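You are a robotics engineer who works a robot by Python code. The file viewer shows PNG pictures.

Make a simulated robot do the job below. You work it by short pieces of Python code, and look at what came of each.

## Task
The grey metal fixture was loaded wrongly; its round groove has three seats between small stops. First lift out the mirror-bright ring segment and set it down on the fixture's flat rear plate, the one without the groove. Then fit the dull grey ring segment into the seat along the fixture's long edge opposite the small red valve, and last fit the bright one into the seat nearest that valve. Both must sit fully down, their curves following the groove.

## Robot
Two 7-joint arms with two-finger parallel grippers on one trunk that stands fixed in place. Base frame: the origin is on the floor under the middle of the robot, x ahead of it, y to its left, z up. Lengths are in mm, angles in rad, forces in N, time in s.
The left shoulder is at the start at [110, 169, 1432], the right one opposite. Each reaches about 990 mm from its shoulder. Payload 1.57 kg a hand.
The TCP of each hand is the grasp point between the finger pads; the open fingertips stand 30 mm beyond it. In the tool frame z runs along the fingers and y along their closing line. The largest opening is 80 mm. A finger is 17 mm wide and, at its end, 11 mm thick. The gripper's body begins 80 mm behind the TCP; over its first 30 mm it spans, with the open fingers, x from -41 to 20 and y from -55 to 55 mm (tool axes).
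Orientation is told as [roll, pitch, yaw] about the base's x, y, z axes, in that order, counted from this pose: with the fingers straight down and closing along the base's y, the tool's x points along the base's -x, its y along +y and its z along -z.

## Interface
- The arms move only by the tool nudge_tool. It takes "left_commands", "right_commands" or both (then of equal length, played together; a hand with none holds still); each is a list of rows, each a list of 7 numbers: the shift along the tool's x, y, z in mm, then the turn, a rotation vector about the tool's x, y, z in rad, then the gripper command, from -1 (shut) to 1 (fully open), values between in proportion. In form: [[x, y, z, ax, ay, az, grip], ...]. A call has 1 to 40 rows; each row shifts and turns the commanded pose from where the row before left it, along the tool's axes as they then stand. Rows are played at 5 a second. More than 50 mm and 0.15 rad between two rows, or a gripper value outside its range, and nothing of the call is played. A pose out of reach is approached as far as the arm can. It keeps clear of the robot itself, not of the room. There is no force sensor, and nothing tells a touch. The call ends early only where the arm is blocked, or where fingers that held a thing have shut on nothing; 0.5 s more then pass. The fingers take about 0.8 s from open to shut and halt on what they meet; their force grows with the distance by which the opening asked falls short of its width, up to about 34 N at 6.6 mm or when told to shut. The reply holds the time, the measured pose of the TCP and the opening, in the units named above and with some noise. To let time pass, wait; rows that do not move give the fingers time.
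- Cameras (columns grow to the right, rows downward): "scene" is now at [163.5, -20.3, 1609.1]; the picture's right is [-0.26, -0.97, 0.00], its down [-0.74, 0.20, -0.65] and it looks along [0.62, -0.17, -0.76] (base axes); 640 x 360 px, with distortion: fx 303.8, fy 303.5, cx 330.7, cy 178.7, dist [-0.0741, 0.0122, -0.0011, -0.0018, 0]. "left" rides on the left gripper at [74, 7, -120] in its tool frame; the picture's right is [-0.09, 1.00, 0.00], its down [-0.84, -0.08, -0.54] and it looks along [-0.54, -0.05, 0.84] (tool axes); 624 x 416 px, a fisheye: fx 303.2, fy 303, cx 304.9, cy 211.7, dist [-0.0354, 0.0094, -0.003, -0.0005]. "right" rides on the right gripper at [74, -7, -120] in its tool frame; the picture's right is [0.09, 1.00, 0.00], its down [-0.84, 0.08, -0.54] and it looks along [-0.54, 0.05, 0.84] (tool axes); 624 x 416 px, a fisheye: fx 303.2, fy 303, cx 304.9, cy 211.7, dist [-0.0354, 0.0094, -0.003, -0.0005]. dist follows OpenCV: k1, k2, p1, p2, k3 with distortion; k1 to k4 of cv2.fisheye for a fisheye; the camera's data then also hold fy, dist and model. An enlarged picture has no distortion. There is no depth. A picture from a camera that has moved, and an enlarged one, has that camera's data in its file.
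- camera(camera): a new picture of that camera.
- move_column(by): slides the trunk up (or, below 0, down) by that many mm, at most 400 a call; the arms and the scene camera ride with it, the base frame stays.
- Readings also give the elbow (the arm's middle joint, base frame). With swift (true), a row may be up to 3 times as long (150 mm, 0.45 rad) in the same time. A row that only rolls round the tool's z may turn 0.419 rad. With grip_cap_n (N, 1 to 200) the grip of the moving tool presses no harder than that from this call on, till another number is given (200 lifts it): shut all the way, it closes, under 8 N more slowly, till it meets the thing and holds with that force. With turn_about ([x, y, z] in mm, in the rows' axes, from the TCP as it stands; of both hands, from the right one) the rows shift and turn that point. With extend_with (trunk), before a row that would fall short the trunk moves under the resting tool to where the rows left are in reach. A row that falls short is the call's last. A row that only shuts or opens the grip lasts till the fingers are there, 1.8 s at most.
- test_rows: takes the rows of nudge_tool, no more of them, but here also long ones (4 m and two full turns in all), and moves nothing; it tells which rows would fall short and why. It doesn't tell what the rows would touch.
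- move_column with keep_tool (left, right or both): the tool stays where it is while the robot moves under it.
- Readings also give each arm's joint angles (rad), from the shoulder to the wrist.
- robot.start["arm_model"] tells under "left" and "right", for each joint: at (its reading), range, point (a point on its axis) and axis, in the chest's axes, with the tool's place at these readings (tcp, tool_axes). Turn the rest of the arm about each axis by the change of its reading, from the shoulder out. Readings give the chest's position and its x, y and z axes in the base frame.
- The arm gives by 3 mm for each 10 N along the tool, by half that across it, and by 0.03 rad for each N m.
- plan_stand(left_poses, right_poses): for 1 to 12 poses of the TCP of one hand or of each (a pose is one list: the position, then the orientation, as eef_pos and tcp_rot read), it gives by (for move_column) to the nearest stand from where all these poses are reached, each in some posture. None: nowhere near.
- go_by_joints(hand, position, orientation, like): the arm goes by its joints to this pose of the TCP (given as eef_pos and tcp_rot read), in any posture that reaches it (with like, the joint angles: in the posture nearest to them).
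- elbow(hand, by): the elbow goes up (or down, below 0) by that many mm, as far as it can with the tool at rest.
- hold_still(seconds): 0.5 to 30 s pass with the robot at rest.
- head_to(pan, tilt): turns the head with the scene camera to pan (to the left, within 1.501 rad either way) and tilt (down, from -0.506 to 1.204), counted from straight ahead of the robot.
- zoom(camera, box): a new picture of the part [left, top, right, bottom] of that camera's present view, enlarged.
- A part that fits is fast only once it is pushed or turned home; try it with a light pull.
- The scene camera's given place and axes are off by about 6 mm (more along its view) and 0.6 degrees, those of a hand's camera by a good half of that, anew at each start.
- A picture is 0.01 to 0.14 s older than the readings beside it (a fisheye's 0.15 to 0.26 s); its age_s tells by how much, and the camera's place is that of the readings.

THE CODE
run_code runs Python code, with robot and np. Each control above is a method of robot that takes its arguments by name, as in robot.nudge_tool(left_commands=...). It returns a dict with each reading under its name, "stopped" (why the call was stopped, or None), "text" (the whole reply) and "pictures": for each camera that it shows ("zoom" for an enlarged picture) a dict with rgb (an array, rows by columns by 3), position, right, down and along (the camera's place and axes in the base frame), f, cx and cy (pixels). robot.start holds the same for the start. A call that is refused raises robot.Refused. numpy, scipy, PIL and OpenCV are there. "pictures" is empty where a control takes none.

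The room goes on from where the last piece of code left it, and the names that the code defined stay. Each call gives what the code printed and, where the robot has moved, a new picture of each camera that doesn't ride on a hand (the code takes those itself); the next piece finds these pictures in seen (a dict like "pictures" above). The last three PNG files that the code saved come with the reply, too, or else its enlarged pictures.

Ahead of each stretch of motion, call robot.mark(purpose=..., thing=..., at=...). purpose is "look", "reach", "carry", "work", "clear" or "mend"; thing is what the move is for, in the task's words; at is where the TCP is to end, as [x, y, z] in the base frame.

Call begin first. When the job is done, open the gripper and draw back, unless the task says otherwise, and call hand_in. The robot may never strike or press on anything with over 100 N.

Request:
begin()

```text
The code runs in /workdir/runs/start0.
time_s: 0.0
left_eef_pos: [619.9, 352.1, 1175.1]
left_tcp_rot: [-0.002, 0.003, 0.002]
left_opening: 79.9
left_joint angles: [1.199, 0.648, -0.525, 0.086, 0.367, -0.691, 0.007]
left_elbow: [425.1, 351.2, 1393.7]
right_eef_pos: [648.2, -297.0, 985.1]
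right_tcp_rot: [-0.001, 0.002, 0.001]
right_opening: 79.9
right_joint angles: [-0.38, 0.361, 0.473, 0.211, 0.447, -0.689, -0.283]
right_elbow: [457.2, -242.6, 1203.1]
trunk travel left (down, up): [-746.0, 144.0]
chest position: [5.1, 0.7, 1346.4]
chest axes: [[1.0, 0.0004, -0.0032], [-0.0004, 1.0, -0.0005], [0.0032, 0.0005, 1.0]]
head pan, tilt: [-0.264, 0.866]
at 0 s; pictures: scene
```

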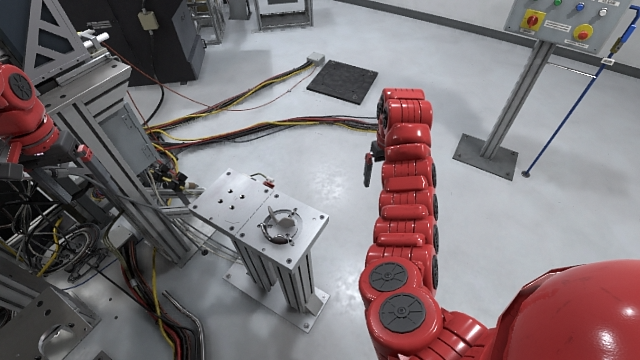

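```python
from PIL import Image
import cv2
print(robot.start.keys())
print(robot.start['text'])
def save(p,name): Image.fromarray(p['rgb']).save(name)
z=robot.zoom(camera='scene',box=[170,150,350,290])
p=z['pictures']['zoom']; print({k:v for k,v in p.items() if k!='rgb'}, p['rgb'].shape)
save(p,'z0.png'); z0=p
z=robot.zoom(camera='scene',box=[240,190,330,260])
p=z['pictures']['zoom']; print({k:v for k,v in p.items() if k!='rgb'}, p['rgb'].shape)
save(p,'z1.png'); z1=p
r=robot.camera(camera='right'); save(r['pictures']['right'],'r0.png')
print({k:v for k,v in r['pictures']['right'].items() if k!='rgb'})
```

```text
dict_keys(['stopped', 'text', 'time_s', 'left_eef_pos', 'left_tcp_rot', 'left_opening', 'left_joint angles', 'left_elbow', 'right_eef_pos', 'right_tcp_rot', 'right_opening', 'right_joint angles', 'right_elbow', 'trunk travel left (down, up)', 'chest position', 'chest axes', 'head pan, tilt', 'pictures', 'arm_model'])
time_s: 0.0
left_eef_pos: [619.9, 352.1, 1175.1]
left_tcp_rot: [-0.002, 0.003, 0.002]
left_opening: 79.9
left_joint angles: [1.199, 0.648, -0.525, 0.086, 0.367, -0.691, 0.007]
left_elbow: [425.1, 351.2, 1393.7]
right_eef_pos: [648.2, -297.0, 985.1]
right_tcp_rot: [-0.001, 0.002, 0.001]
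right_opening: 79.9
right_joint angles: [-0.38, 0.361, 0.473, 0.211, 0.447, -0.689, -0.283]
right_elbow: [457.2, -242.6, 1203.1]
trunk travel left (down, up): [-746.0, 144.0]
chest position: [5.1, 0.7, 1346.4]
chest axes: [[1.0, 0.0004, -0.0032], [-0.0004, 1.0, -0.0005], [0.0032, 0.0005, 1.0]]
head pan, tilt: [-0.264, 0.866]
{'position': array([ 163.5,  -20.3, 1609.1]), 'right': array([-0.2596, -0.9657,  0.0013]), 'down': array([-0.7372,  0.1973, -0.6463]), 'along': array([ 0.6239, -0.1687, -0.7631]), 'f': 755.8, 'cx': 501.2, 'cy': 72.5, 'age_s': 0.094} (358, 640, 3)
{'position': array([ 163.5,  -20.3, 1609.1]), 'right': array([-0.2596, -0.9657,  0.0013]), 'down': array([-0.7372,  0.1973, -0.6463]), 'along': array([ 0.6239, -0.1687, -0.7631]), 'f': 1532.8, 'cx': 552.7, 'cy': -57.1, 'age_s': 0.094} (358, 640, 3)
{'position': array([ 573.5, -304.2, 1103.2]), 'right': array([-9.310e-02,  9.956e-01, -5.000e-04]), 'down': array([0.8375, 0.0787, 0.5407]), 'along': array([ 0.5384,  0.05  , -0.8412]), 'f': 303.2, 'cx': 304.9, 'cy': 211.7, 'fy': 303.0, 'dist': array([-0.0354,  0.0094, -0.003 , -0.0005]), 'model': 'fisheye', 'age_s': 0.195}
at 0 s; pictures: z0.png, z1.png, r0.png
```

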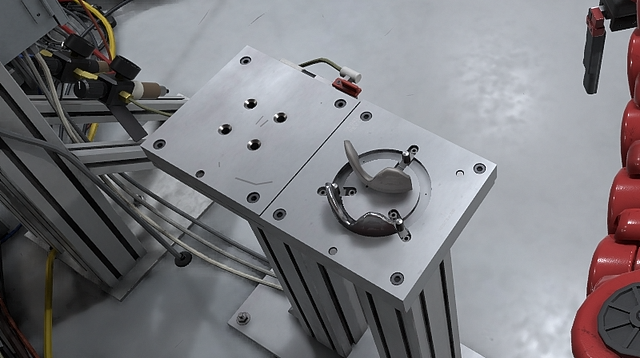

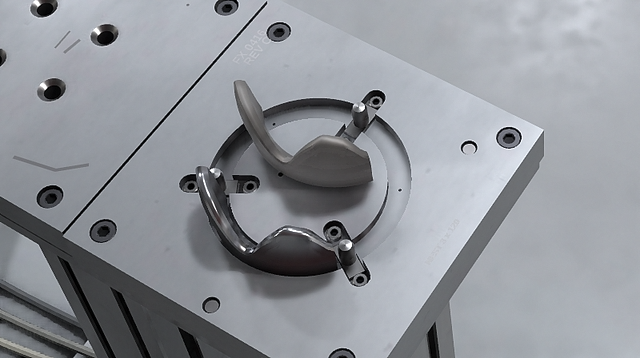

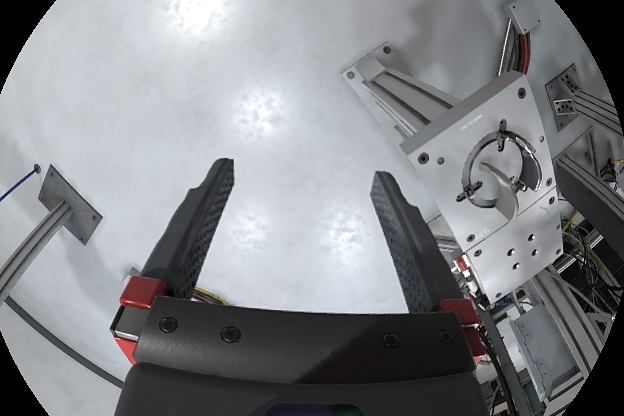

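```python
def zoom(cam,box,name=None,scale=1):
    p=robot.zoom(camera=cam,box=box)['pictures']['zoom']
    if name:
        im=Image.fromarray(p['rgb'])
        if scale!=1: im=im.resize((int(im.width*scale),int(im.height*scale)),Image.BICUBIC)
        im.save(name)
    return p
def info(p): print({k:(np.round(v,4).tolist() if isinstance(v,np.ndarray) else v) for k,v in p.items() if k!='rgb'}, p['rgb'].shape)
zs=zoom('scene',[252,200,312,250],'zs.png',2); info(zs)
zr=zoom('right',[445,110,565,235],'zr.png',2); info(zr)
l0=robot.camera(camera='left')['pictures']['left']; save(l0,'l0.png'); info(l0)
```

```text
{'position': [163.5, -20.3, 1609.1], 'right': [-0.2596, -0.9657, 0.0013], 'down': [-0.7372, 0.1973, -0.6463], 'along': [0.6239, -0.1687, -0.7631], 'f': 2147.6, 'cx': 666.4, 'cy': -150.9, 'age_s': 0.094} (358, 640, 3)
{'position': [573.5, -304.2, 1103.2], 'right': [-0.0931, 0.9956, -0.0005], 'down': [0.8375, 0.0787, 0.5407], 'along': [0.5384, 0.05, -0.8412], 'f': 791.3, 'cx': -398.6, 'cy': 469.0, 'age_s': 0.195} (624, 624, 3)
{'position': [545.0, 359.4, 1295.1], 'right': [0.0919, 0.9957, -0.0004], 'down': [0.838, -0.0772, 0.5402], 'along': [0.5378, -0.05, -0.8415], 'f': 303.2, 'cx': 304.9, 'cy': 211.7, 'fy': 303.0, 'dist': [-0.0354, 0.0094, -0.003, -0.0005], 'model': 'fisheye', 'age_s': 0.237} (416, 624, 3)
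at 0 s; pictures: zs.png, zr.png, l0.png
```

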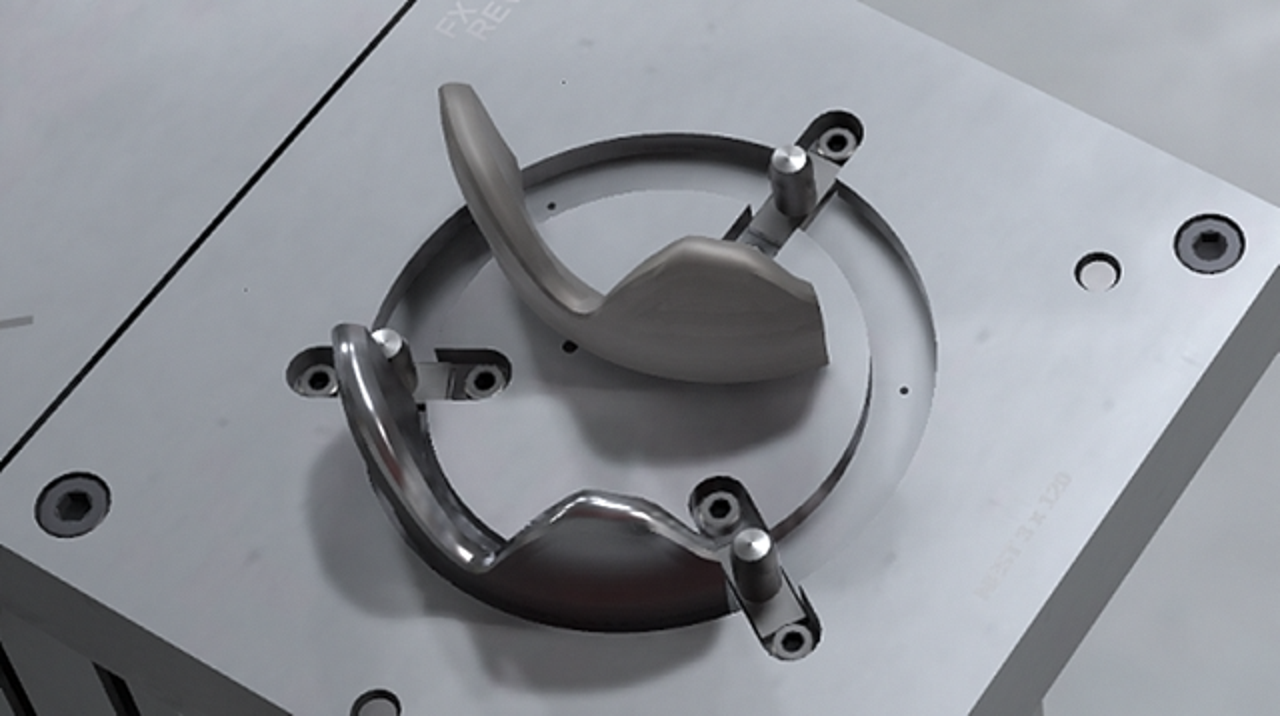

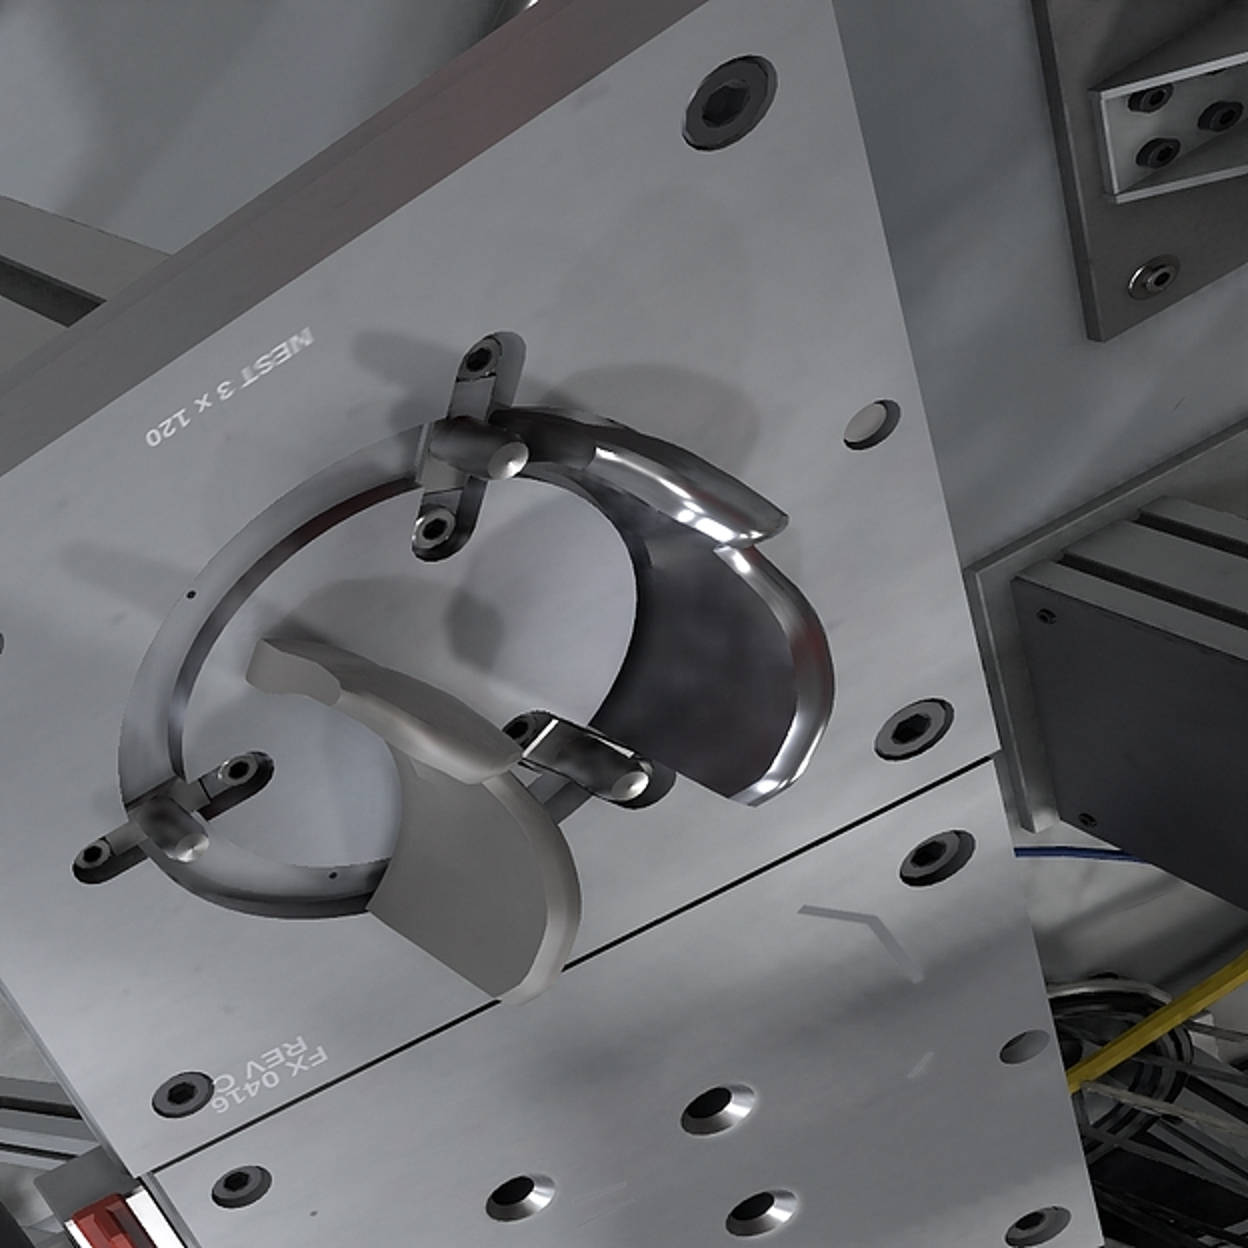

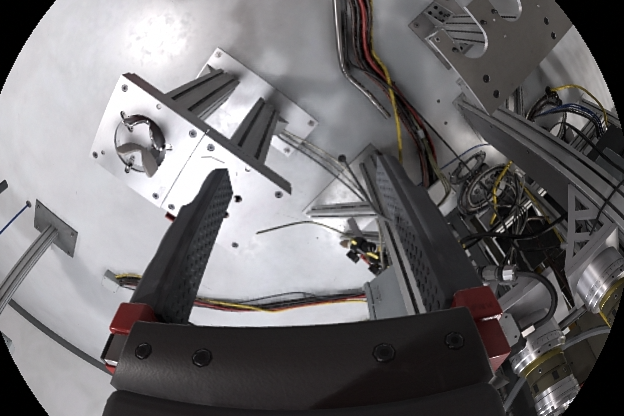

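```python
zl=zoom('left',[100,100,190,190],'zl.png',2); info(zl)
zsw=zoom('scene',[180,160,340,275],'zsw.png',2); info(zsw)
zrw=zoom('right',[395,65,580,310],'zrw.png',2); info(zrw)
```

```text
{'position': [545.0, 359.4, 1295.1], 'right': [0.0919, 0.9957, -0.0004], 'down': [0.838, -0.0772, 0.5402], 'along': [0.5378, -0.05, -0.8415], 'f': 1312.7, 'cx': 1150.5, 'cy': 675.4, 'age_s': 0.237} (624, 624, 3)
{'position': [163.5, -20.3, 1609.1], 'right': [-0.2596, -0.9657, 0.0013], 'down': [-0.7372, 0.1973, -0.6463], 'along': [0.6239, -0.1687, -0.7631], 'f': 923.5, 'cx': 540.1, 'cy': 57.6, 'age_s': 0.094} (358, 640, 3)
{'position': [573.5, -304.2, 1103.2], 'right': [-0.0931, 0.9956, -0.0005], 'down': [0.8375, 0.0787, 0.5407], 'along': [0.5384, 0.05, -0.8412], 'f': 457.8, 'cx': -122.0, 'cy': 387.8, 'age_s': 0.195} (624, 624, 3)
at 0 s; pictures: zl.png, zsw.png, zrw.png
```

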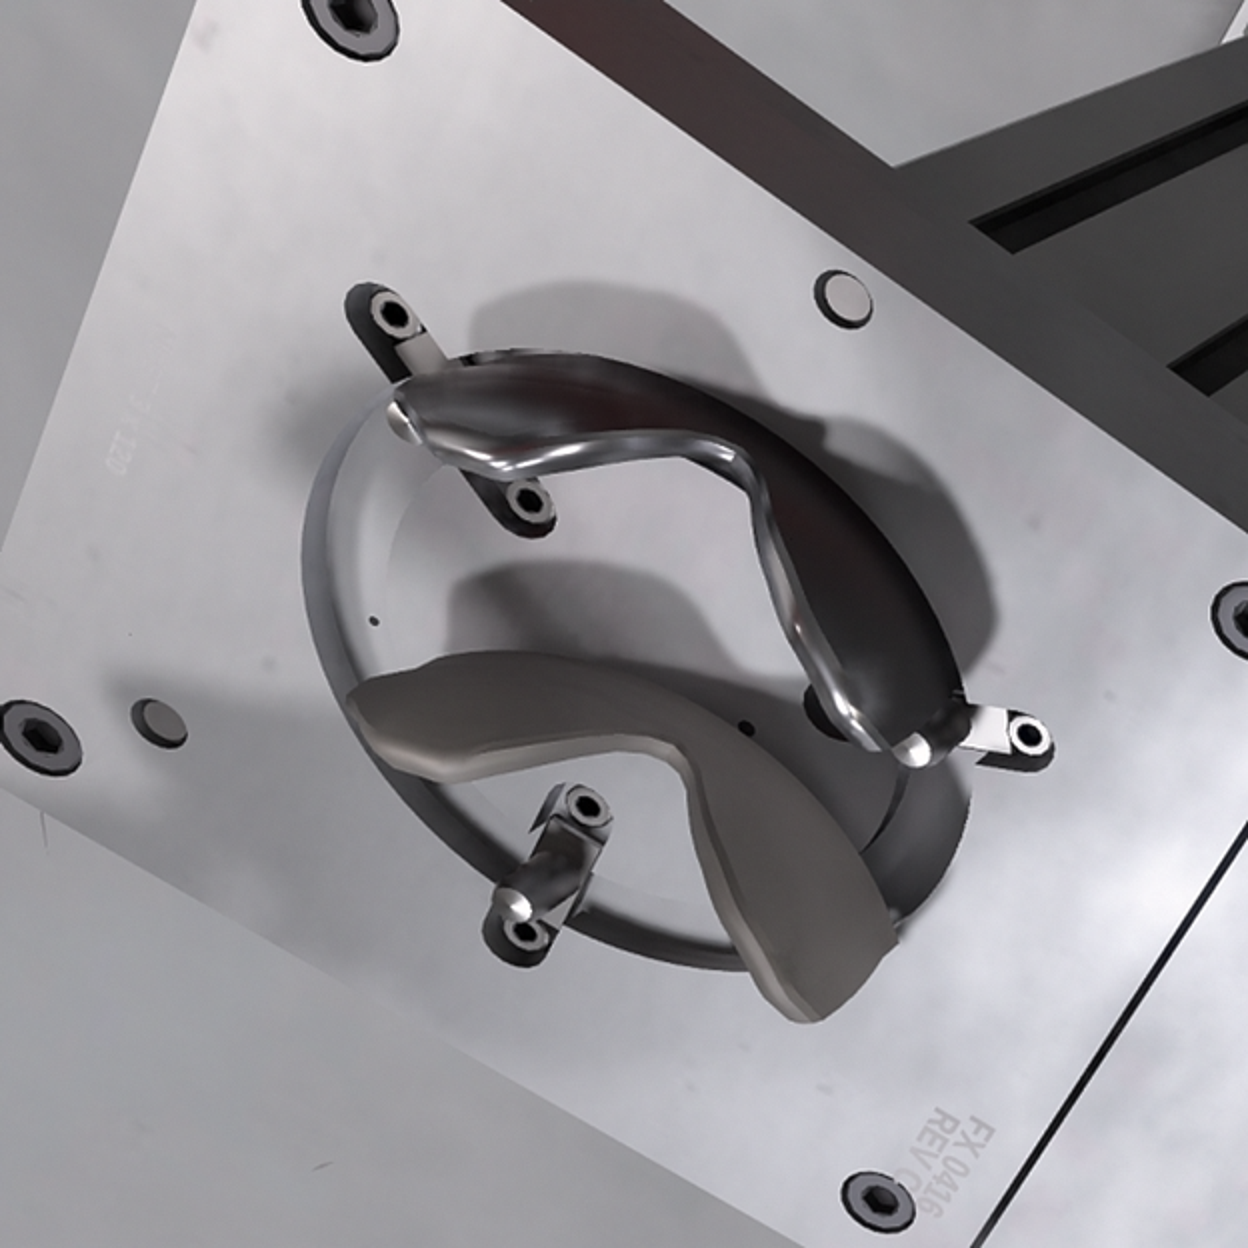

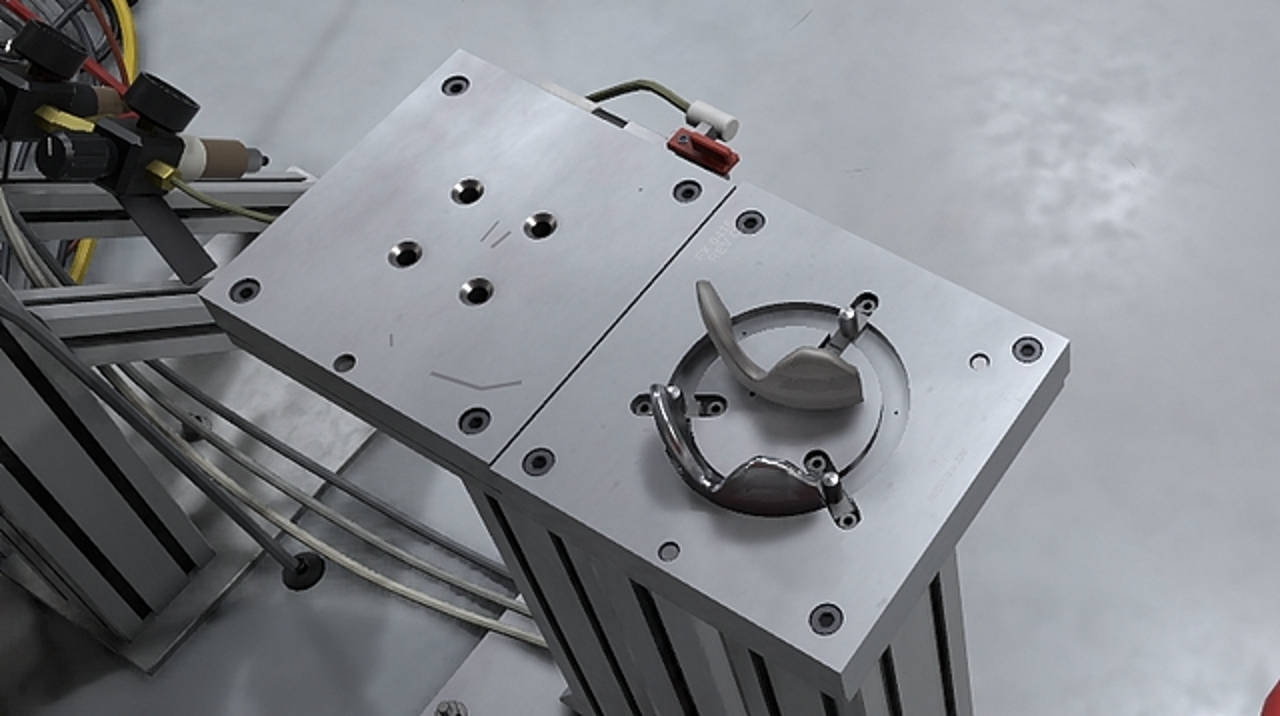

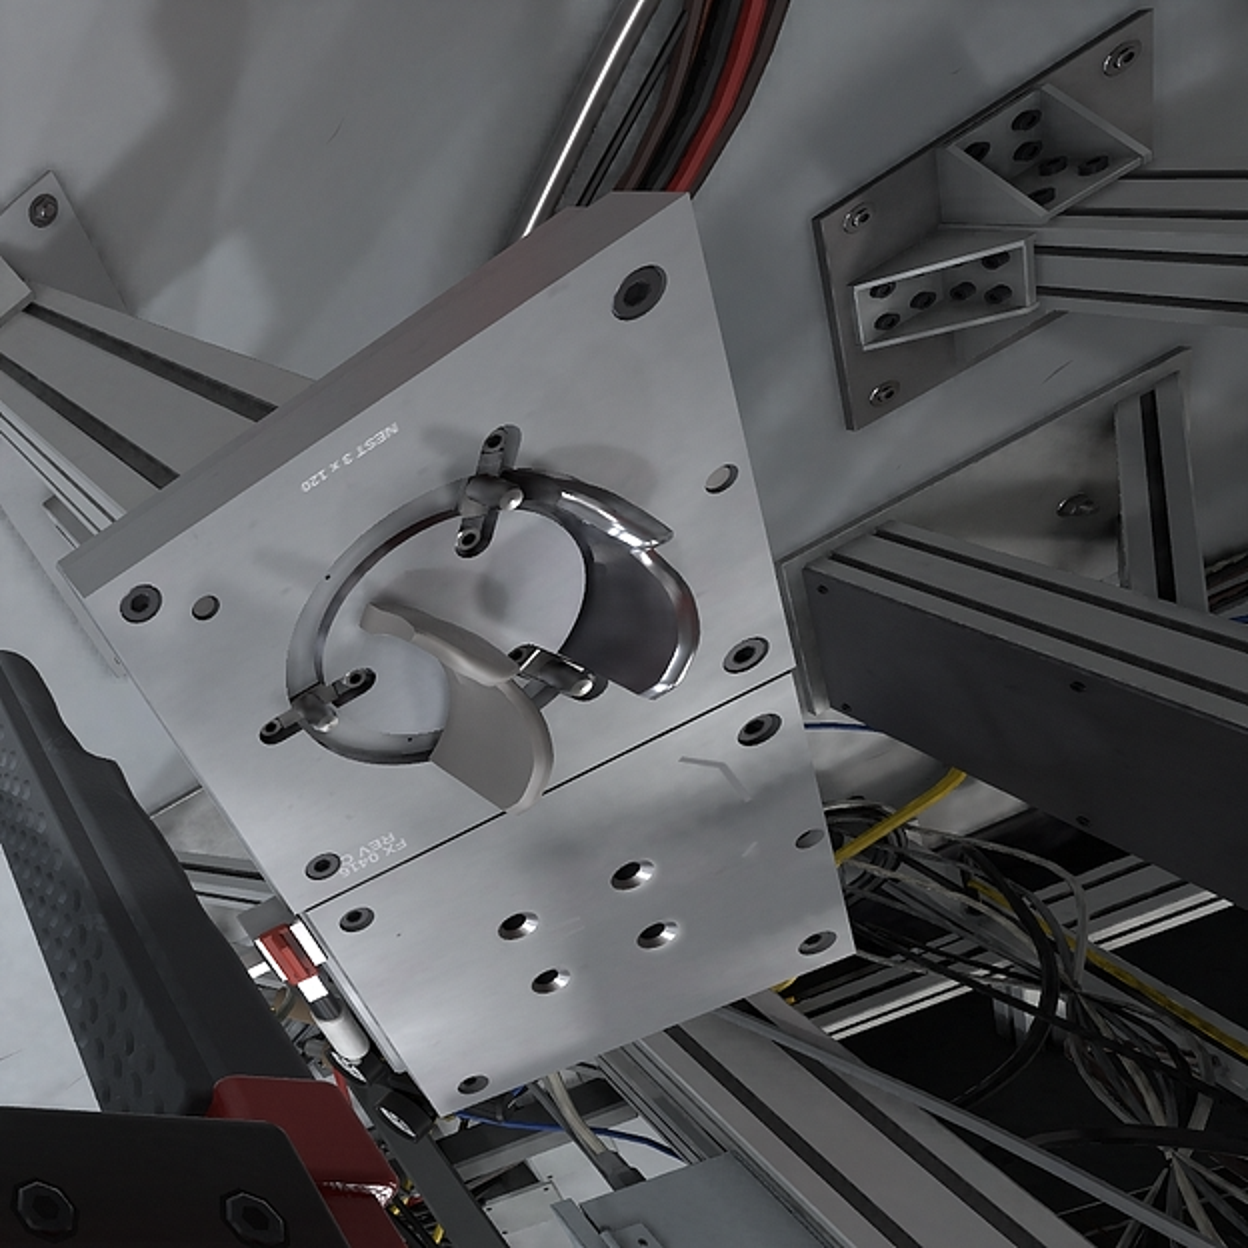

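```python
from scipy.spatial.transform import Rotation as Rot
from scipy.optimize import least_squares
np.set_printoptions(precision=2,suppress=True,linewidth=150)
def axes(p):
    M=np.array([p['right'],p['down'],p['along']],float).T
    u,s,vt=np.linalg.svd(M); return u@vt
def ray(p,uv,s=2):
    u=(uv[0]+.5)/s-.5; v=(uv[1]+.5)/s-.5
    d=axes(p)@np.array([(u-p['cx'])/p['f'],(v-p['cy'])/p['f'],1]); return np.array(p['position'],float),d/np.linalg.norm(d)
def tri(obs):
    A=np.zeros((3,3));b=np.zeros(3);rs=[ray(*o) for o in obs]
    for o,d in rs:
        M=np.eye(3)-np.outer(d,d);A+=M;b+=M@o
    X=np.linalg.solve(A,b)
    return X,[np.linalg.norm(np.cross(X-o,d)) for o,d in rs]
def proj(p,X,s=2):
    q=(np.atleast_2d(X)-p['position'])@axes(p)
    uv=np.c_[q[:,0]/q[:,2]*p['f']+p['cx'],q[:,1]/q[:,2]*p['f']+p['cy']]
    return (uv+.5)*s-.5
def onz(p,uv,z,s=2):
    o,d=ray(p,uv,s); return o+d*(z-o[2])/d[2]
F={'A':[(zsw,(826,619)),(zr,(729,103)),(zl,(350,18))],
'B':[(zs,(1209,243)),(zrw,(140,603)),(zl,(40,738))],
'C':[(zsw,(750,221)),(zr,(183,1094)),(zl,(878,1201))],
'D':[(zs,(73,504)),(zr,(914,729))],
'P1':[(zs,(752,543)),(zr,(508,460))],
'P2':[(zs,(790,160)),(zr,(188,843)),(zl,(513,905))],
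'P3':[(zs,(386,343)),(zr,(629,781)),(zl,(912,750))],
'W1':[(zsw,(669,551)),(zr,(872,424)),(zl,(843,298))],
'W2':[(zs,(1097,271)),(zrw,(205,607)),(zl,(159,723))],
'd1':[(zs,(904,390)),(zr,(191,594)),(zl,(374,621))],
'd2':[(zs,(551,206)),(zr,(333,875))],
'd3':[(zs,(570,346)),(zl,(746,728))],
'E':[(zsw,(687,190)),(zr,(241,1186))],
'Fs':[(zsw,(474,420)),(zr,(937,857))],
'G':[(zsw,(455,85)),(zrw,(472,1083))],
'H':[(zsw,(244,290)),(zrw,(817,941))],
'h1':[(zsw,(476,291)),(zr,(718,1108))],
'h2':[(zsw,(540,225)),(zr,(520,1196))],
'h3':[(zsw,(405,254)),(zr,(762,1212))],
'h4':[(zsw,(467,191)),(zrw,(550,980))],
}
for k,o in F.items():
    X,e=tri(o);print(k,X,np.array(e))
```

```text
A [573.32  -4.34 757.45] [5.53 3.04 7.27]
B [ 697.39 -137.12  758.99] [6.22 2.1  6.62]
C [823.4   -4.75 756.33] [7.7  2.42 5.93]
D [701.98 125.05 754.51] [3.69 3.69]
P1 [645.35 -20.61 769.24] [2.89 2.89]
P2 [738.93 -46.85 768.23] [6.48 2.1  5.74]
P3 [713.67  51.21 767.2 ] [6.81 2.12 5.89]
W1 [629.35  65.64 755.93] [6.54 2.79 7.67]
W2 [ 696.76 -110.34  758.65] [6.34 2.23 6.67]
d1 [682.37 -60.96 750.08] [6.25 2.28 6.89]
d2 [758.06  10.2  747.84] [3.79 3.79]
d3 [706.47  14.06 763.06] [5.88 5.88]
E [860.09  28.22 754.62] [5.05 5.05]
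Fs [736.08 156.42 753.83] [4.34 4.34]
G [980.87 156.47 750.69] [6.01 6.01]
H [855.4  277.34 751.16] [5.51 5.51]
h1 [819.85 151.12 753.63] [4.95 4.95]
h2 [857.12 113.19 753.57] [5.16 5.16]
h3 [856.67 189.   753.04] [5.04 5.04]
h4 [894.16 152.91 752.24] [5.37 5.37]
at 0 s; pictures: none, as the robot has not moved
```

```python
zr2=zoom('right',[470,150,535,225],'zr2.png',2); info(zr2)
zs2=zoom('scene',[262,203,302,231],'zs2.png',2); info(zs2)
zl2=zoom('left',[112,135,167,185],'zl2.png',2); info(zl2)
print(robot.start['arm_model'])
```

```text
{'position': [573.5, -304.2, 1103.2], 'right': [-0.0931, 0.9956, -0.0005], 'down': [0.8375, 0.0787, 0.5407], 'along': [0.5384, 0.05, -0.8412], 'f': 1624.0, 'cx': -996.4, 'cy': 483.4, 'age_s': 0.195} (624, 624, 3)
{'position': [163.5, -20.3, 1609.1], 'right': [-0.2596, -0.9657, 0.0013], 'down': [-0.7372, 0.1973, -0.6463], 'along': [0.6239, -0.1687, -0.7631], 'f': 3839.4, 'cx': 937.6, 'cy': -307.8, 'age_s': 0.094} (358, 640, 3)
{'position': [545.0, 359.4, 1295.1], 'right': [0.0919, 0.9957, -0.0004], 'down': [0.838, -0.0772, 0.5402], 'along': [0.5378, -0.05, -0.8415], 'f': 2224.0, 'cx': 1723.8, 'cy': 761.0, 'age_s': 0.237} (624, 624, 3)
{'left': {'at': [1.19869, 0.64682, -0.52604, 0.08604, 0.36722, -0.69098, 0.00698], 'range': [[-2.46091, 2.46091], [-0.41888, 0.64577], [-0.62832, 0.62832], [-0.29671, 0.64577], [-2.86234, 2.86234], [-0.68068, 0.68068], [-3.00197, 3.00197]], 'point': [[105.4, 168.7, 86.0], [138.7, 252.7, -60.6], [201.9, 335.4, -21.5], [419.9, 351.6, 47.5], [470.2, 351.2, 75.4], [611.4, 350.3, 47.3], [611.8, 350.3, -12.7]], 'axis': [[-0.0032, -0.0005, 1.0], [2.7947, -1.0907, 0.0084], [-0.2688, -0.6745, 1.8635], [0.674, -3.7375, -1.2556], [-0.874, 0.0056, -0.486], [-0.019, -2.9999, -0.0006], [-0.0053, -0.0002, 1.0]], 'slides':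 [False, False, False, False, False, False, False], 'tcp': [612.6, 350.4, -167.7], 'tool_axes': [[-1.0, -0.0006, -0.0053], [-0.0006, 1.0, 0.0002], [0.0053, 0.0002, -1.0]]}, 'right': {'at': [-0.38048, 0.36198, 0.47386, 0.21101, 0.44663, -0.68993, -0.28309], 'range': [[-2.46091, 2.46091], [-0.41888, 0.64577], [-0.62832, 0.62832], [-0.29671, 0.64577], [-2.86234, 2.86234], [-0.68068, 0.68068], [-3.00197, 3.00197]], 'point': [[105.4, -170.1, 85.8], [160.4, -148.3, -96.0], [259.7, -136.9, -146.4], [456.0, -244.5, -142.1], [504.5, -258.6, -114.3], [640.1, -297.8, -142.8], [640.4, -297.8, -202.8]], 'axis': [[0.0032, 0.0005, -1.0], [1.1139, -2.7855, 0.0022], [-0.86, -0.3453, -1.7723], [-1.8061, -3.2354, 1.5067], [0.8409, -0.2446, 0.4828], [-0.835, -2.8814, -0.0054], [0.0052, 0.0004, -1.0]], 'slides': [False, False, False, False, False, False, False], 'tcp': [641.2, -297.8, -357.8], 'tool_axes': [[-1.0, -0.0011, -0.0052], [-0.0011, 1.0, 0.0003], [0.0052, 0.0004, -1.0]]}}
at 0 s; pictures: zr2.png, zs2.png, zl2.png
```

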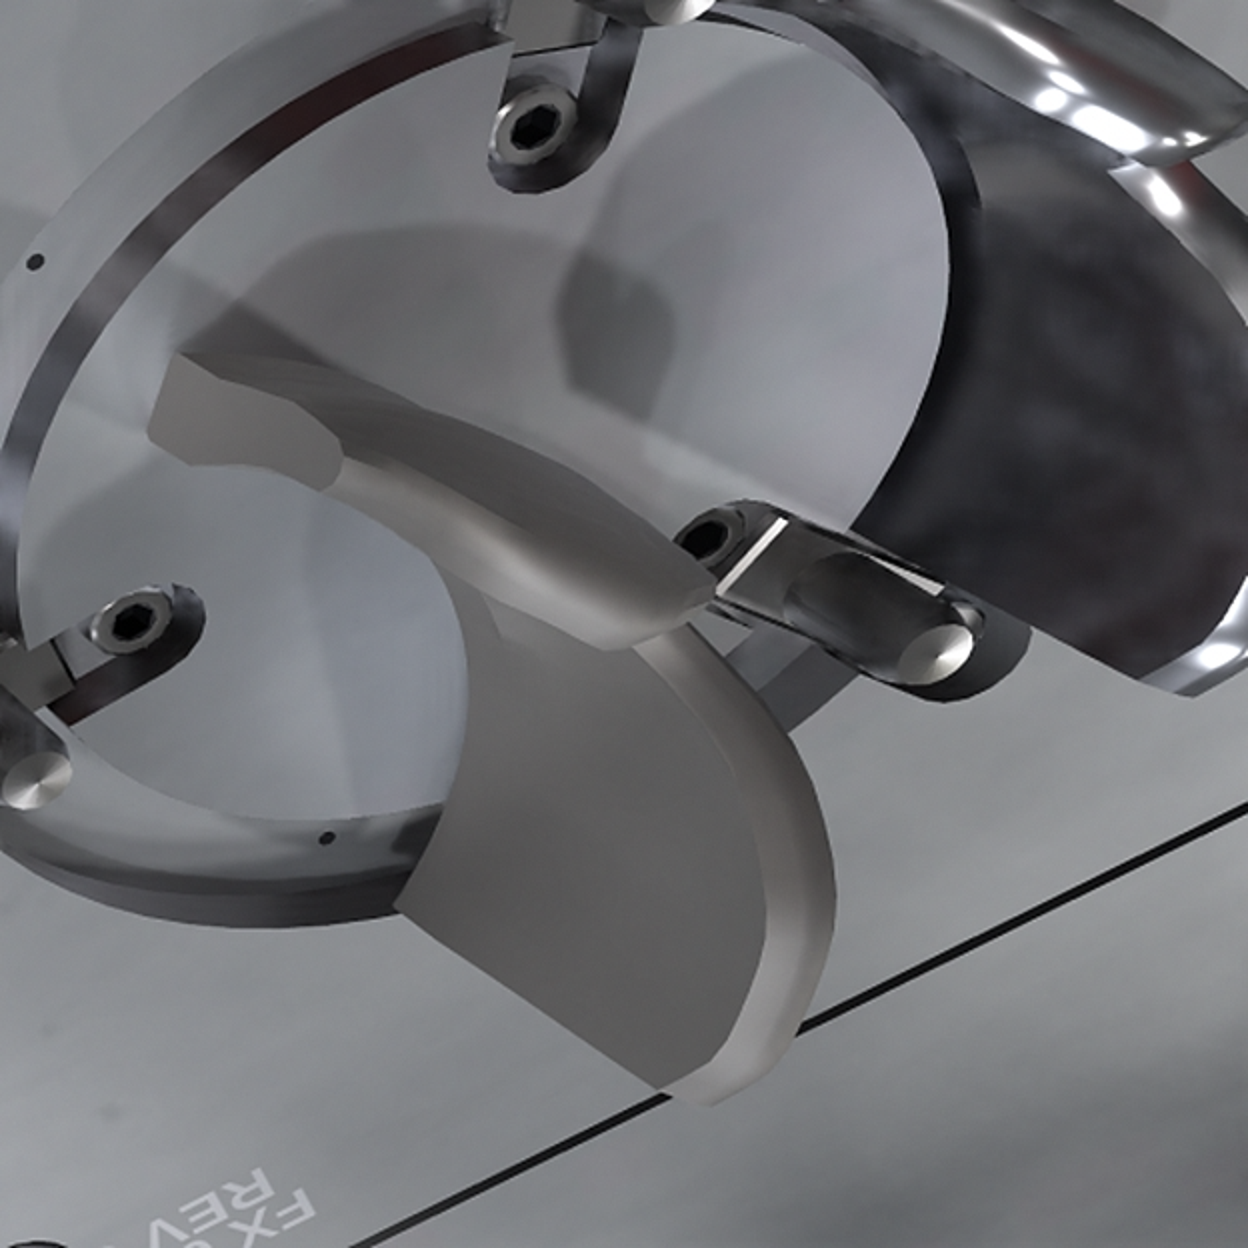

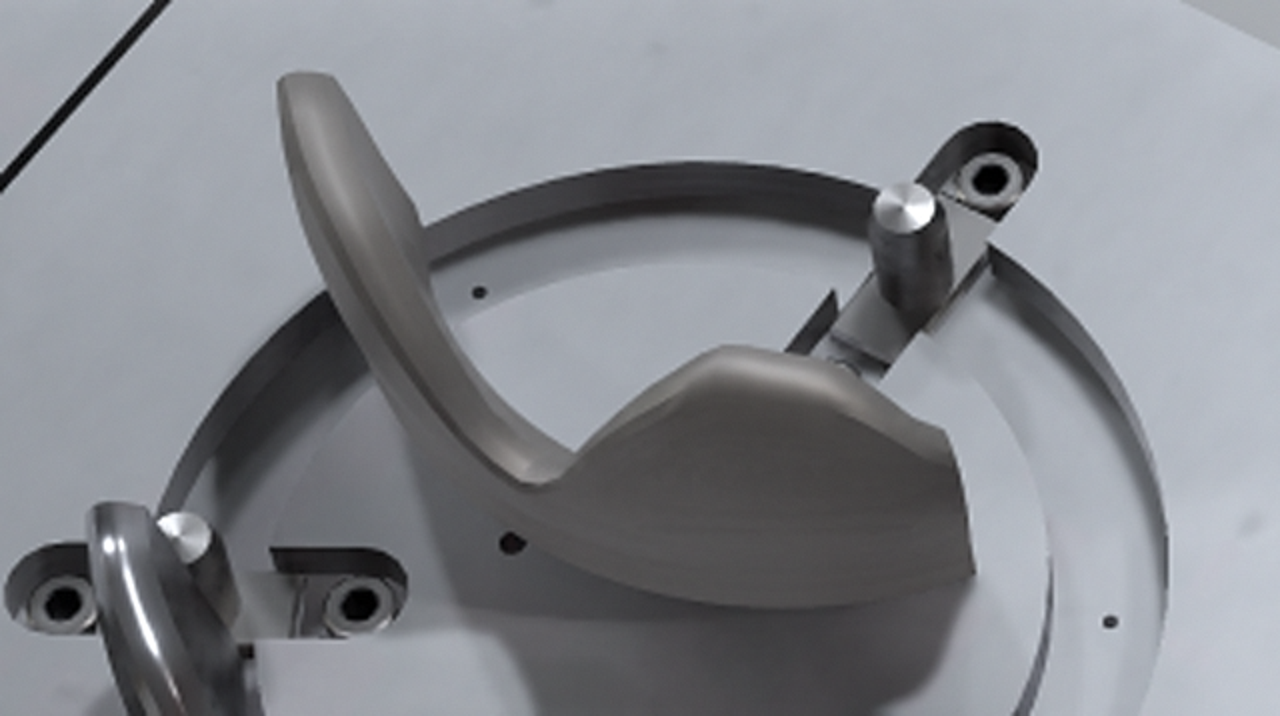

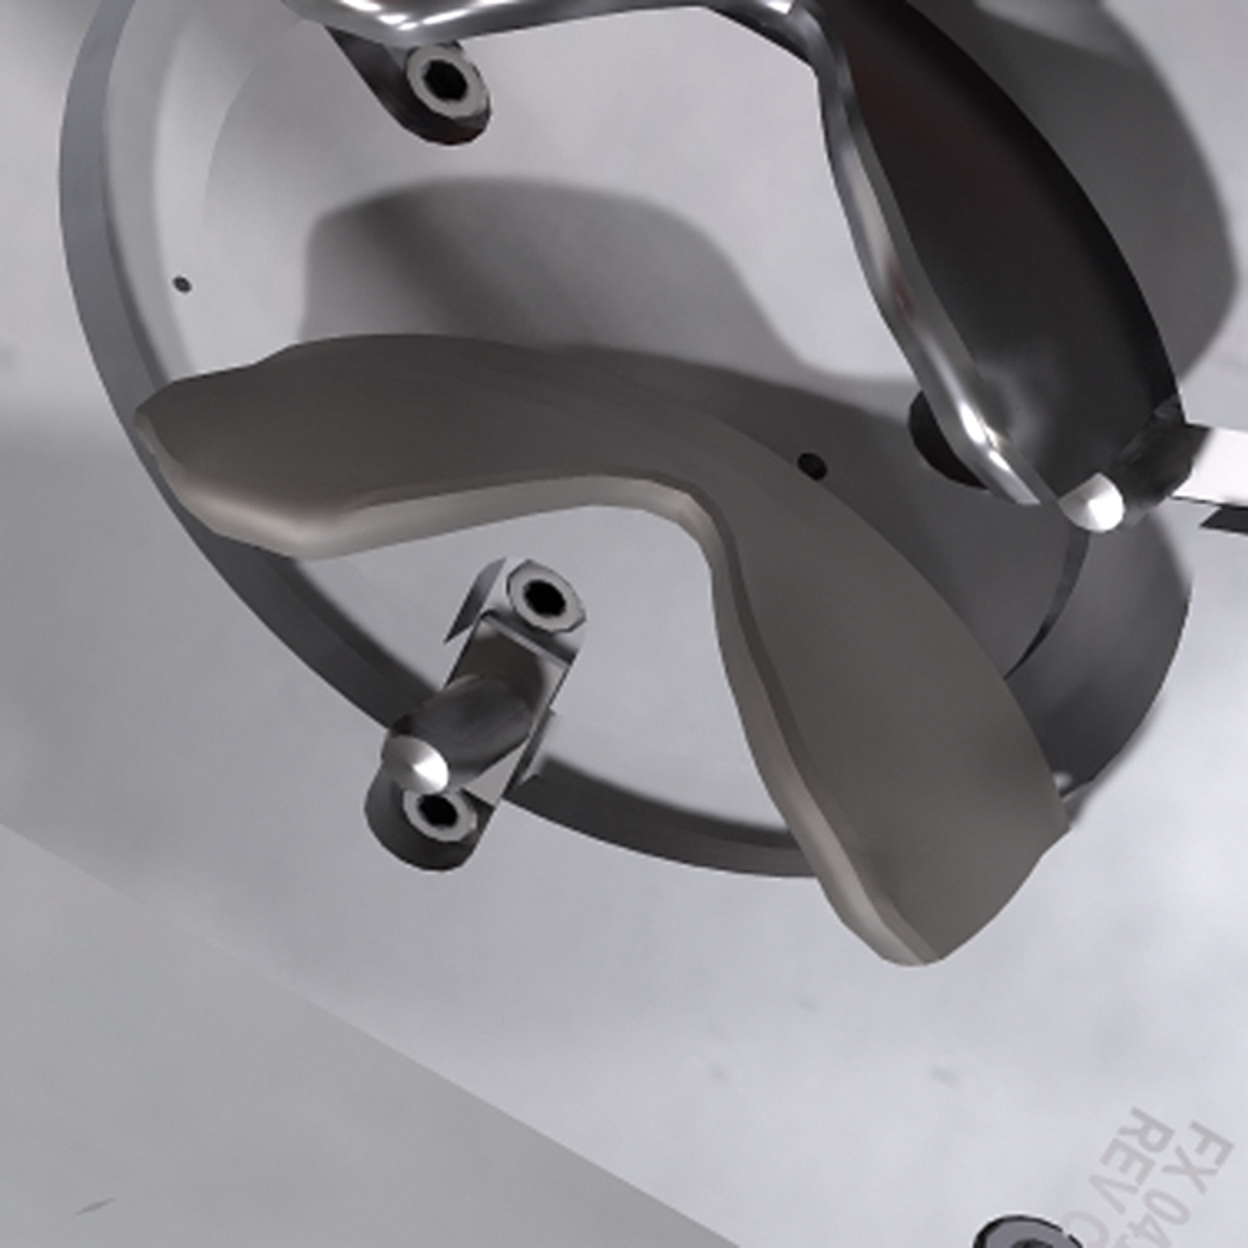

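```python
def camname(p):
    return 'scene' if p['position'][2]>1500 else ('right' if p['position'][1]<0 else 'left')
def corr(p,c):
    q=dict(p);M=axes(p)
    M2=M@Rot.from_rotvec(c[3:]).as_matrix()
    q['position']=np.array(p['position'])+M@c[:3]
    q['right'],q['down'],q['along']=M2.T
    return q
F['d3']=[(zs,(570,346))]  # dot seen by left may be another; keep separately
del F['d3']
F['d1']+= [(zr2,(36,262)),(zl2,(182,284)),(zs2,(1110,622))]
F['d2']+= [(zr2,(327,838)),(zs2,(479,292))]
F['d3']=[(zs2,(512,543)),(zl2,(812,466))]
names=list(F); flat=['A','B','C','D','W1','W2','E','Fs','G','H','h1','h2','h3','h4','d3']
X0=np.array([tri(F[k])[0] for k in names])
cams=['scene','right','left']
def res(x):
    C=dict(zip(cams,x[:18].reshape(3,6)));zp=x[18];X=x[19:].reshape(-1,3);r=[]
    for k,Xk in zip(names,X):
        for p,uv in F[k]:
            o,d=ray(corr(p,C[camname(p)]),uv); r+=list(np.cross(Xk-o,d)/0.4)
        if k in flat: r.append((Xk[2]-zp)/0.3)
    for c in cams:
        s=(6,.0105) if c=='scene' else (3,.006)
        r+=list(C[c][:3]/s[0])+list(C[c][3:]/s[1])
    return np.array(r)
sol=least_squares(res,np.r_[np.zeros(18),756,X0.ravel()],loss='soft_l1')
C0=dict(zip(cams,sol.x[:18].reshape(3,6)));zp=sol.x[18];PX=dict(zip(names,sol.x[19:].reshape(-1,3)))
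print(sol.cost,zp)
for c in cams: print(c,C0[c][:3],np.degrees(C0[c][3:]))
K=lambda p:corr(p,C0[camname(p)])
for k in names: print(k,PX[k],np.array(tri([(K(p),uv) for p,uv in F[k]])[1]))
cen=(PX['P1']+PX['P2']+PX['P3'])/3;print(cen)
for k in ['P1','P2','P3','d1','d2','d3']:
    v=PX[k]-cen;print(k,np.hypot(*v[:2]),np.degrees(np.arctan2(v[1],v[0])))
def pol(X,c=None):
    c=cen if c is None else c
    v=X-c;return np.array([np.hypot(*v[:2]),np.degrees(np.arctan2(v[1],v[0])),X[2]-zp])
print('outer');
for p,uv in [(zs2,(700,161)),(zs2,(1168,540)),(zs2,(220,390)),(zl2,(60,180)),(zl2,(700,867)),(zr2,(260,927))]: print(pol(onz(K(p),uv,zp)))
print('inner')
for p,uv in [(zs2,(700,263)),(zs2,(1048,600)),(zl2,(205,200)),(zr2,(949,270)),(zr2,(300,819)),(zr2,(200,196))]: print(pol(onz(K(p),uv,zp)))
```

```text
15.245646270376405 754.6328940835695
scene [-3.42 -2.55 -1.32] [-0.48  0.04 -0.18]
right [-0.29 -1.07 -3.24] [-0.44  0.28  0.06]
left [-0.04  0.29  4.42] [-0.49  0.28 -0.14]
A [574.92  -0.3  754.71] [0.29 0.01 0.29]
B [ 700.71 -133.36  754.55] [0.25 0.18 0.07]
C [825.8    0.2  754.74] [0.3  0.13 0.17]
D [699.16 129.68 754.63] [0.16 0.16]
P1 [643.41 -15.86 766.95] [0.01 0.01]
P2 [741.48 -42.2  765.74] [0.23 0.3  0.44]
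P3 [715.22  55.99 766.3 ] [0.32 0.67 0.54]
W1 [630.75  70.08 754.64] [0.24 0.35 0.58]
W2 [ 699.83 -106.32  754.61] [0.31 0.21 0.15]
d1 [684.84 -56.65 746.9 ] [0.04 0.18 0.11 0.38 0.25 0.25]
d2 [756.28  14.78 746.73] [0.29 0.26 0.39 0.39]
E [857.86  32.51 754.67] [0.13 0.13]
Fs [733.   160.82 754.62] [0.14 0.14]
G [975.29 159.11 754.53] [0.04 0.04]
H [850.63 280.27 754.55] [0.14 0.14]
h1 [816.74 155.35 754.7 ] [0.11 0.11]
h2 [854.05 117.29 754.67] [0.11 0.11]
h3 [853.1  192.91 754.73] [0.15 0.15]
h4 [890.12 156.41 754.6 ] [0.04 0.04]
d3 [711.46  15.96 754.54] [0.08 0.08]
[700.04  -0.69 766.33]
P1 58.6220018044347 -165.0004813196002
P2 58.655794584553874 -45.0432727007694
P3 58.67682854102022 75.00669342786723
d1 57.99205403962024 -105.18942399188819
d2 58.329086945868355 15.381821517322276
d3 20.190091063374464 55.54207213716135
outer
[ 65.66 -14.64   0.  ]
[ 66.14 -98.74  -0.  ]
[66.5 48.7  0. ]
[  66.06 -117.82    0.  ]
[ 66.06 -17.65   0.  ]
[66.43  5.67  0.  ]
inner
[ 49.45 -16.38   0.  ]
[  50.92 -106.95    0.  ]
[  50.13 -122.56    0.  ]
[ 50.15 121.31   0.  ]
[50.34  4.52  0.  ]
[  53.18 -119.83    0.  ]
at 0 s; pictures: none, as the robot has not moved
```

```python
outer=[(zs2,u) for u in [(975,573),(900,598),(800,608),(700,598),(600,571)]]+[(zl2,u) for u in [(1070,828),(1040,740),(1005,675),(950,595),(880,520),(790,458)]]+[(zr2,(180,352))]
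inner=[(zr2,u) for u in [(396,905),(440,820),(467,700),(460,620),(430,555),(147,432)]]
O=np.array([onz(K(p),u,zp) for p,u in outer]);I=np.array([onz(K(p),u,zp) for p,u in inner])
s=least_squares(lambda x:np.r_[np.hypot(*(O[:,:2]-x[:2]).T)-x[2],np.hypot(*(I[:,:2]-x[:2]).T)-x[3]],[750,-40,64,52])
print(s.x,s.fun);cd=np.r_[s.x[:2],zp]
for X in O:print('o',pol(X,cd))
for X in I:print('i',pol(X,cd))
T={'lowtop':[(zs2,(945,430)),(zr2,(343,455)),(zl2,(135,412))],
'hitop_in':[(zr2,(660,1088)),(zs2,(335,77))],
'hitop_out':[(zl2,(940,958)),(zs2,(278,82))],
'notch':[(zs2,(535,470)),(zl2,(695,508))],
'hump1':[(zs2,(722,350)),(zl2,(310,550)),(zr2,(690,610))],
}
for k,o in T.items():
    X,e=tri([(K(p),u) for p,u in o]);print(k,X,pol(X,cd),np.array(e))
T={'hitop_in':[(zr,(735,801)),(zs,(368,328))],
'notch':[(zs,(482,560)),(zl,(742,468))],
'hump1':[(zs,(585,494)),(zl,(512,473)),(zr,(775,530))],
}
for k,o in T.items():
    X,e=tri([(K(p),u) for p,u in o]);print('bright',k,X,pol(X),np.array(e))
def oncyl(p,uv,c,r,far):
    o,d=ray(p,uv);a=d[:2]@d[:2];b=2*d[:2]@(o[:2]-c[:2]);cc=(o[:2]-c[:2])@(o[:2]-c[:2])-r*r
    D=b*b-4*a*cc
    if D<0:return np.full(3,np.nan)
    t=(-b+(1 if far else -1)*np.sqrt(D))/2/a;return o+t*d
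print('top profile')
for uv in [(145,430),(180,485),(230,525),(310,545),(400,525),(500,503),(600,488),(660,495),(700,515),(725,570),(735,650),(770,760),(820,860),(870,925),(915,960)]:
    print(pol(oncyl(K(zl2),uv,cd,59,False),cd))
# end face section
a=np.radians(pol(O[0],cd)[1]);n=np.array([-np.sin(a),np.cos(a),0])
for uv in [(180,352),(222,380),(295,402),(338,436),(343,460),(338,480),(322,490),(265,467),(235,464),(190,465),(155,447),(147,432)]:
    o,d=ray(K(zr2),uv);t=(cd-o)@n/(d@n);print('sec',pol(o+t*d,cd))
```

```text
[754.54 -32.45  63.67  53.48] [-0.06  0.56  0.28 -0.36 -0.58 -1.06 -0.49 -0.18  0.58  1.17  0.41 -0.27  1.07  0.23 -0.4  -0.39 -0.52  0.01]
o [  63.62 -172.2     0.  ]
o [ 64.23 178.8    0.  ]
o [ 63.95 167.36   0.  ]
o [ 63.32 155.62   0.  ]
o [ 63.09 143.06   0.  ]
o [62.61 83.27  0.  ]
o [63.18 94.5   0.  ]
o [ 63.5  102.74   0.  ]
o [ 64.25 112.96   0.  ]
o [ 64.85 123.12   0.  ]
o [ 64.08 133.62   0.  ]
o [  63.4 -172.7    0. ]
i [54.55 82.85  0.  ]
i [53.7  96.21  0.  ]
i [ 53.08 115.07   0.  ]
i [ 53.09 128.32   0.  ]
i [ 52.96 140.54   0.  ]
i [  53.49 -172.12    0.  ]
lowtop [690.8  -40.5  786.03] [  64.24 -172.81   31.39] [2.37 0.71 2.03]
hitop_in [759.58  25.94 796.43] [58.61 85.06 41.8 ] [0.33 0.33]
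hitop_out [760.46  33.03 796.38] [65.75 84.84 41.75] [0.13 0.13]
notch [710.3   10.72 771.53] [ 61.82 135.7   16.89] [0.03 0.03]
hump1 [698.96 -13.56 805.24] [ 58.71 161.23  50.61] [1.89 2.02 2.47]
bright hitop_in [706.11  57.32 789.72] [58.32 84.02 35.08] [0.96 0.96]
bright notch [657.66  42.23 762.02] [ 60.31 134.63   7.39] [0.37 0.37]
bright hump1 [646.83  18.54 796.68] [ 56.58 160.13  42.05] [2.04 1.81 1.83]
top profile
[nan nan nan]
[  59.   -179.57   38.62]
[ 59.   167.65  50.96]
[ 59.   158.63  52.21]
[ 59.   154.48  42.3 ]
[ 59.   149.98  30.29]
[ 59.   144.83  18.57]
[ 59.   140.23  14.04]
[ 59.   135.79  13.48]
[ 59.   129.31  20.1 ]
[ 59.   121.92  31.26]
[ 59.   110.7   41.31]
[59.   98.97 44.95]
[59.   89.25 42.26]
[59.   81.68 35.95]
sec [  63.75 -172.2     0.79]
sec [  63.84 -172.2     9.13]
sec [  66.49 -172.2    21.46]
sec [  66.04 -172.2    29.48]
sec [  64.15 -172.2    31.46]
sec [  61.99 -172.2    31.83]
sec [  60.03 -172.2    30.11]
sec [  58.38 -172.2    20.56]
sec [  56.61 -172.2    15.85]
sec [  53.31 -172.2     8.84]
sec [  52.52 -172.2     2.1 ]
sec [  53.44 -172.2    -0.11]
at 0 s; pictures: none, as the robot has not moved
```

```python
def enh(p,name,crop=None,s=2,lo=None,hi=None):
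    a=p['rgb'].astype(np.float32)
    a=cv2.resize(a,None,fx=s,fy=s,interpolation=cv2.INTER_CUBIC)
    if crop: a=a[crop[1]:crop[3],crop[0]:crop[2]]
    lo=np.percentile(a,2) if lo is None else lo;hi=np.percentile(a,98) if hi is None else hi
    Image.fromarray(np.clip((a-lo)/(hi-lo)*255,0,255).astype(np.uint8)).save(name)
zr3=zoom('right',[476,158,506,188]);enh(zr3,'a.png',lo=50,hi=150);info(zr3)
zr4=zoom('right',[495,125,550,200]);enh(zr4,'b.png',lo=10,hi=170);info(zr4)
d=np.radians
poses=[[679,58,795,0,0,d(20)],[679,58,880,0,0,d(20)],[800,110,803,0,0,d(-40)],[800,110,880,0,0,d(-40)],[733,26,803,0,0,d(20)],[761,-11,795,0,0,d(-100)],[761,-11,880,0,0,d(-100)]]
print(robot.plan_stand(right_poses=poses)['text'])
print(robot.plan_stand(left_poses=poses)['text'])
```

```text
{'position': [573.5, -304.2, 1103.2], 'right': [-0.0931, 0.9956, -0.0005], 'down': [0.8375, 0.0787, 0.5407], 'along': [0.5384, 0.05, -0.8412], 'f': 2327.8, 'cx': -1378.7, 'cy': 667.5, 'age_s': 0.195} (624, 624, 3)
{'position': [573.5, -304.2, 1103.2], 'right': [-0.0931, 0.9956, -0.0005], 'down': [0.8375, 0.0787, 0.5407], 'along': [0.5384, 0.05, -0.8412], 'f': 1569.3, 'cx': -1157.8, 'cy': 663.1, 'age_s': 0.195} (624, 624, 3)
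by: None
by: None
at 0 s; pictures: scene, a.png, b.png
```

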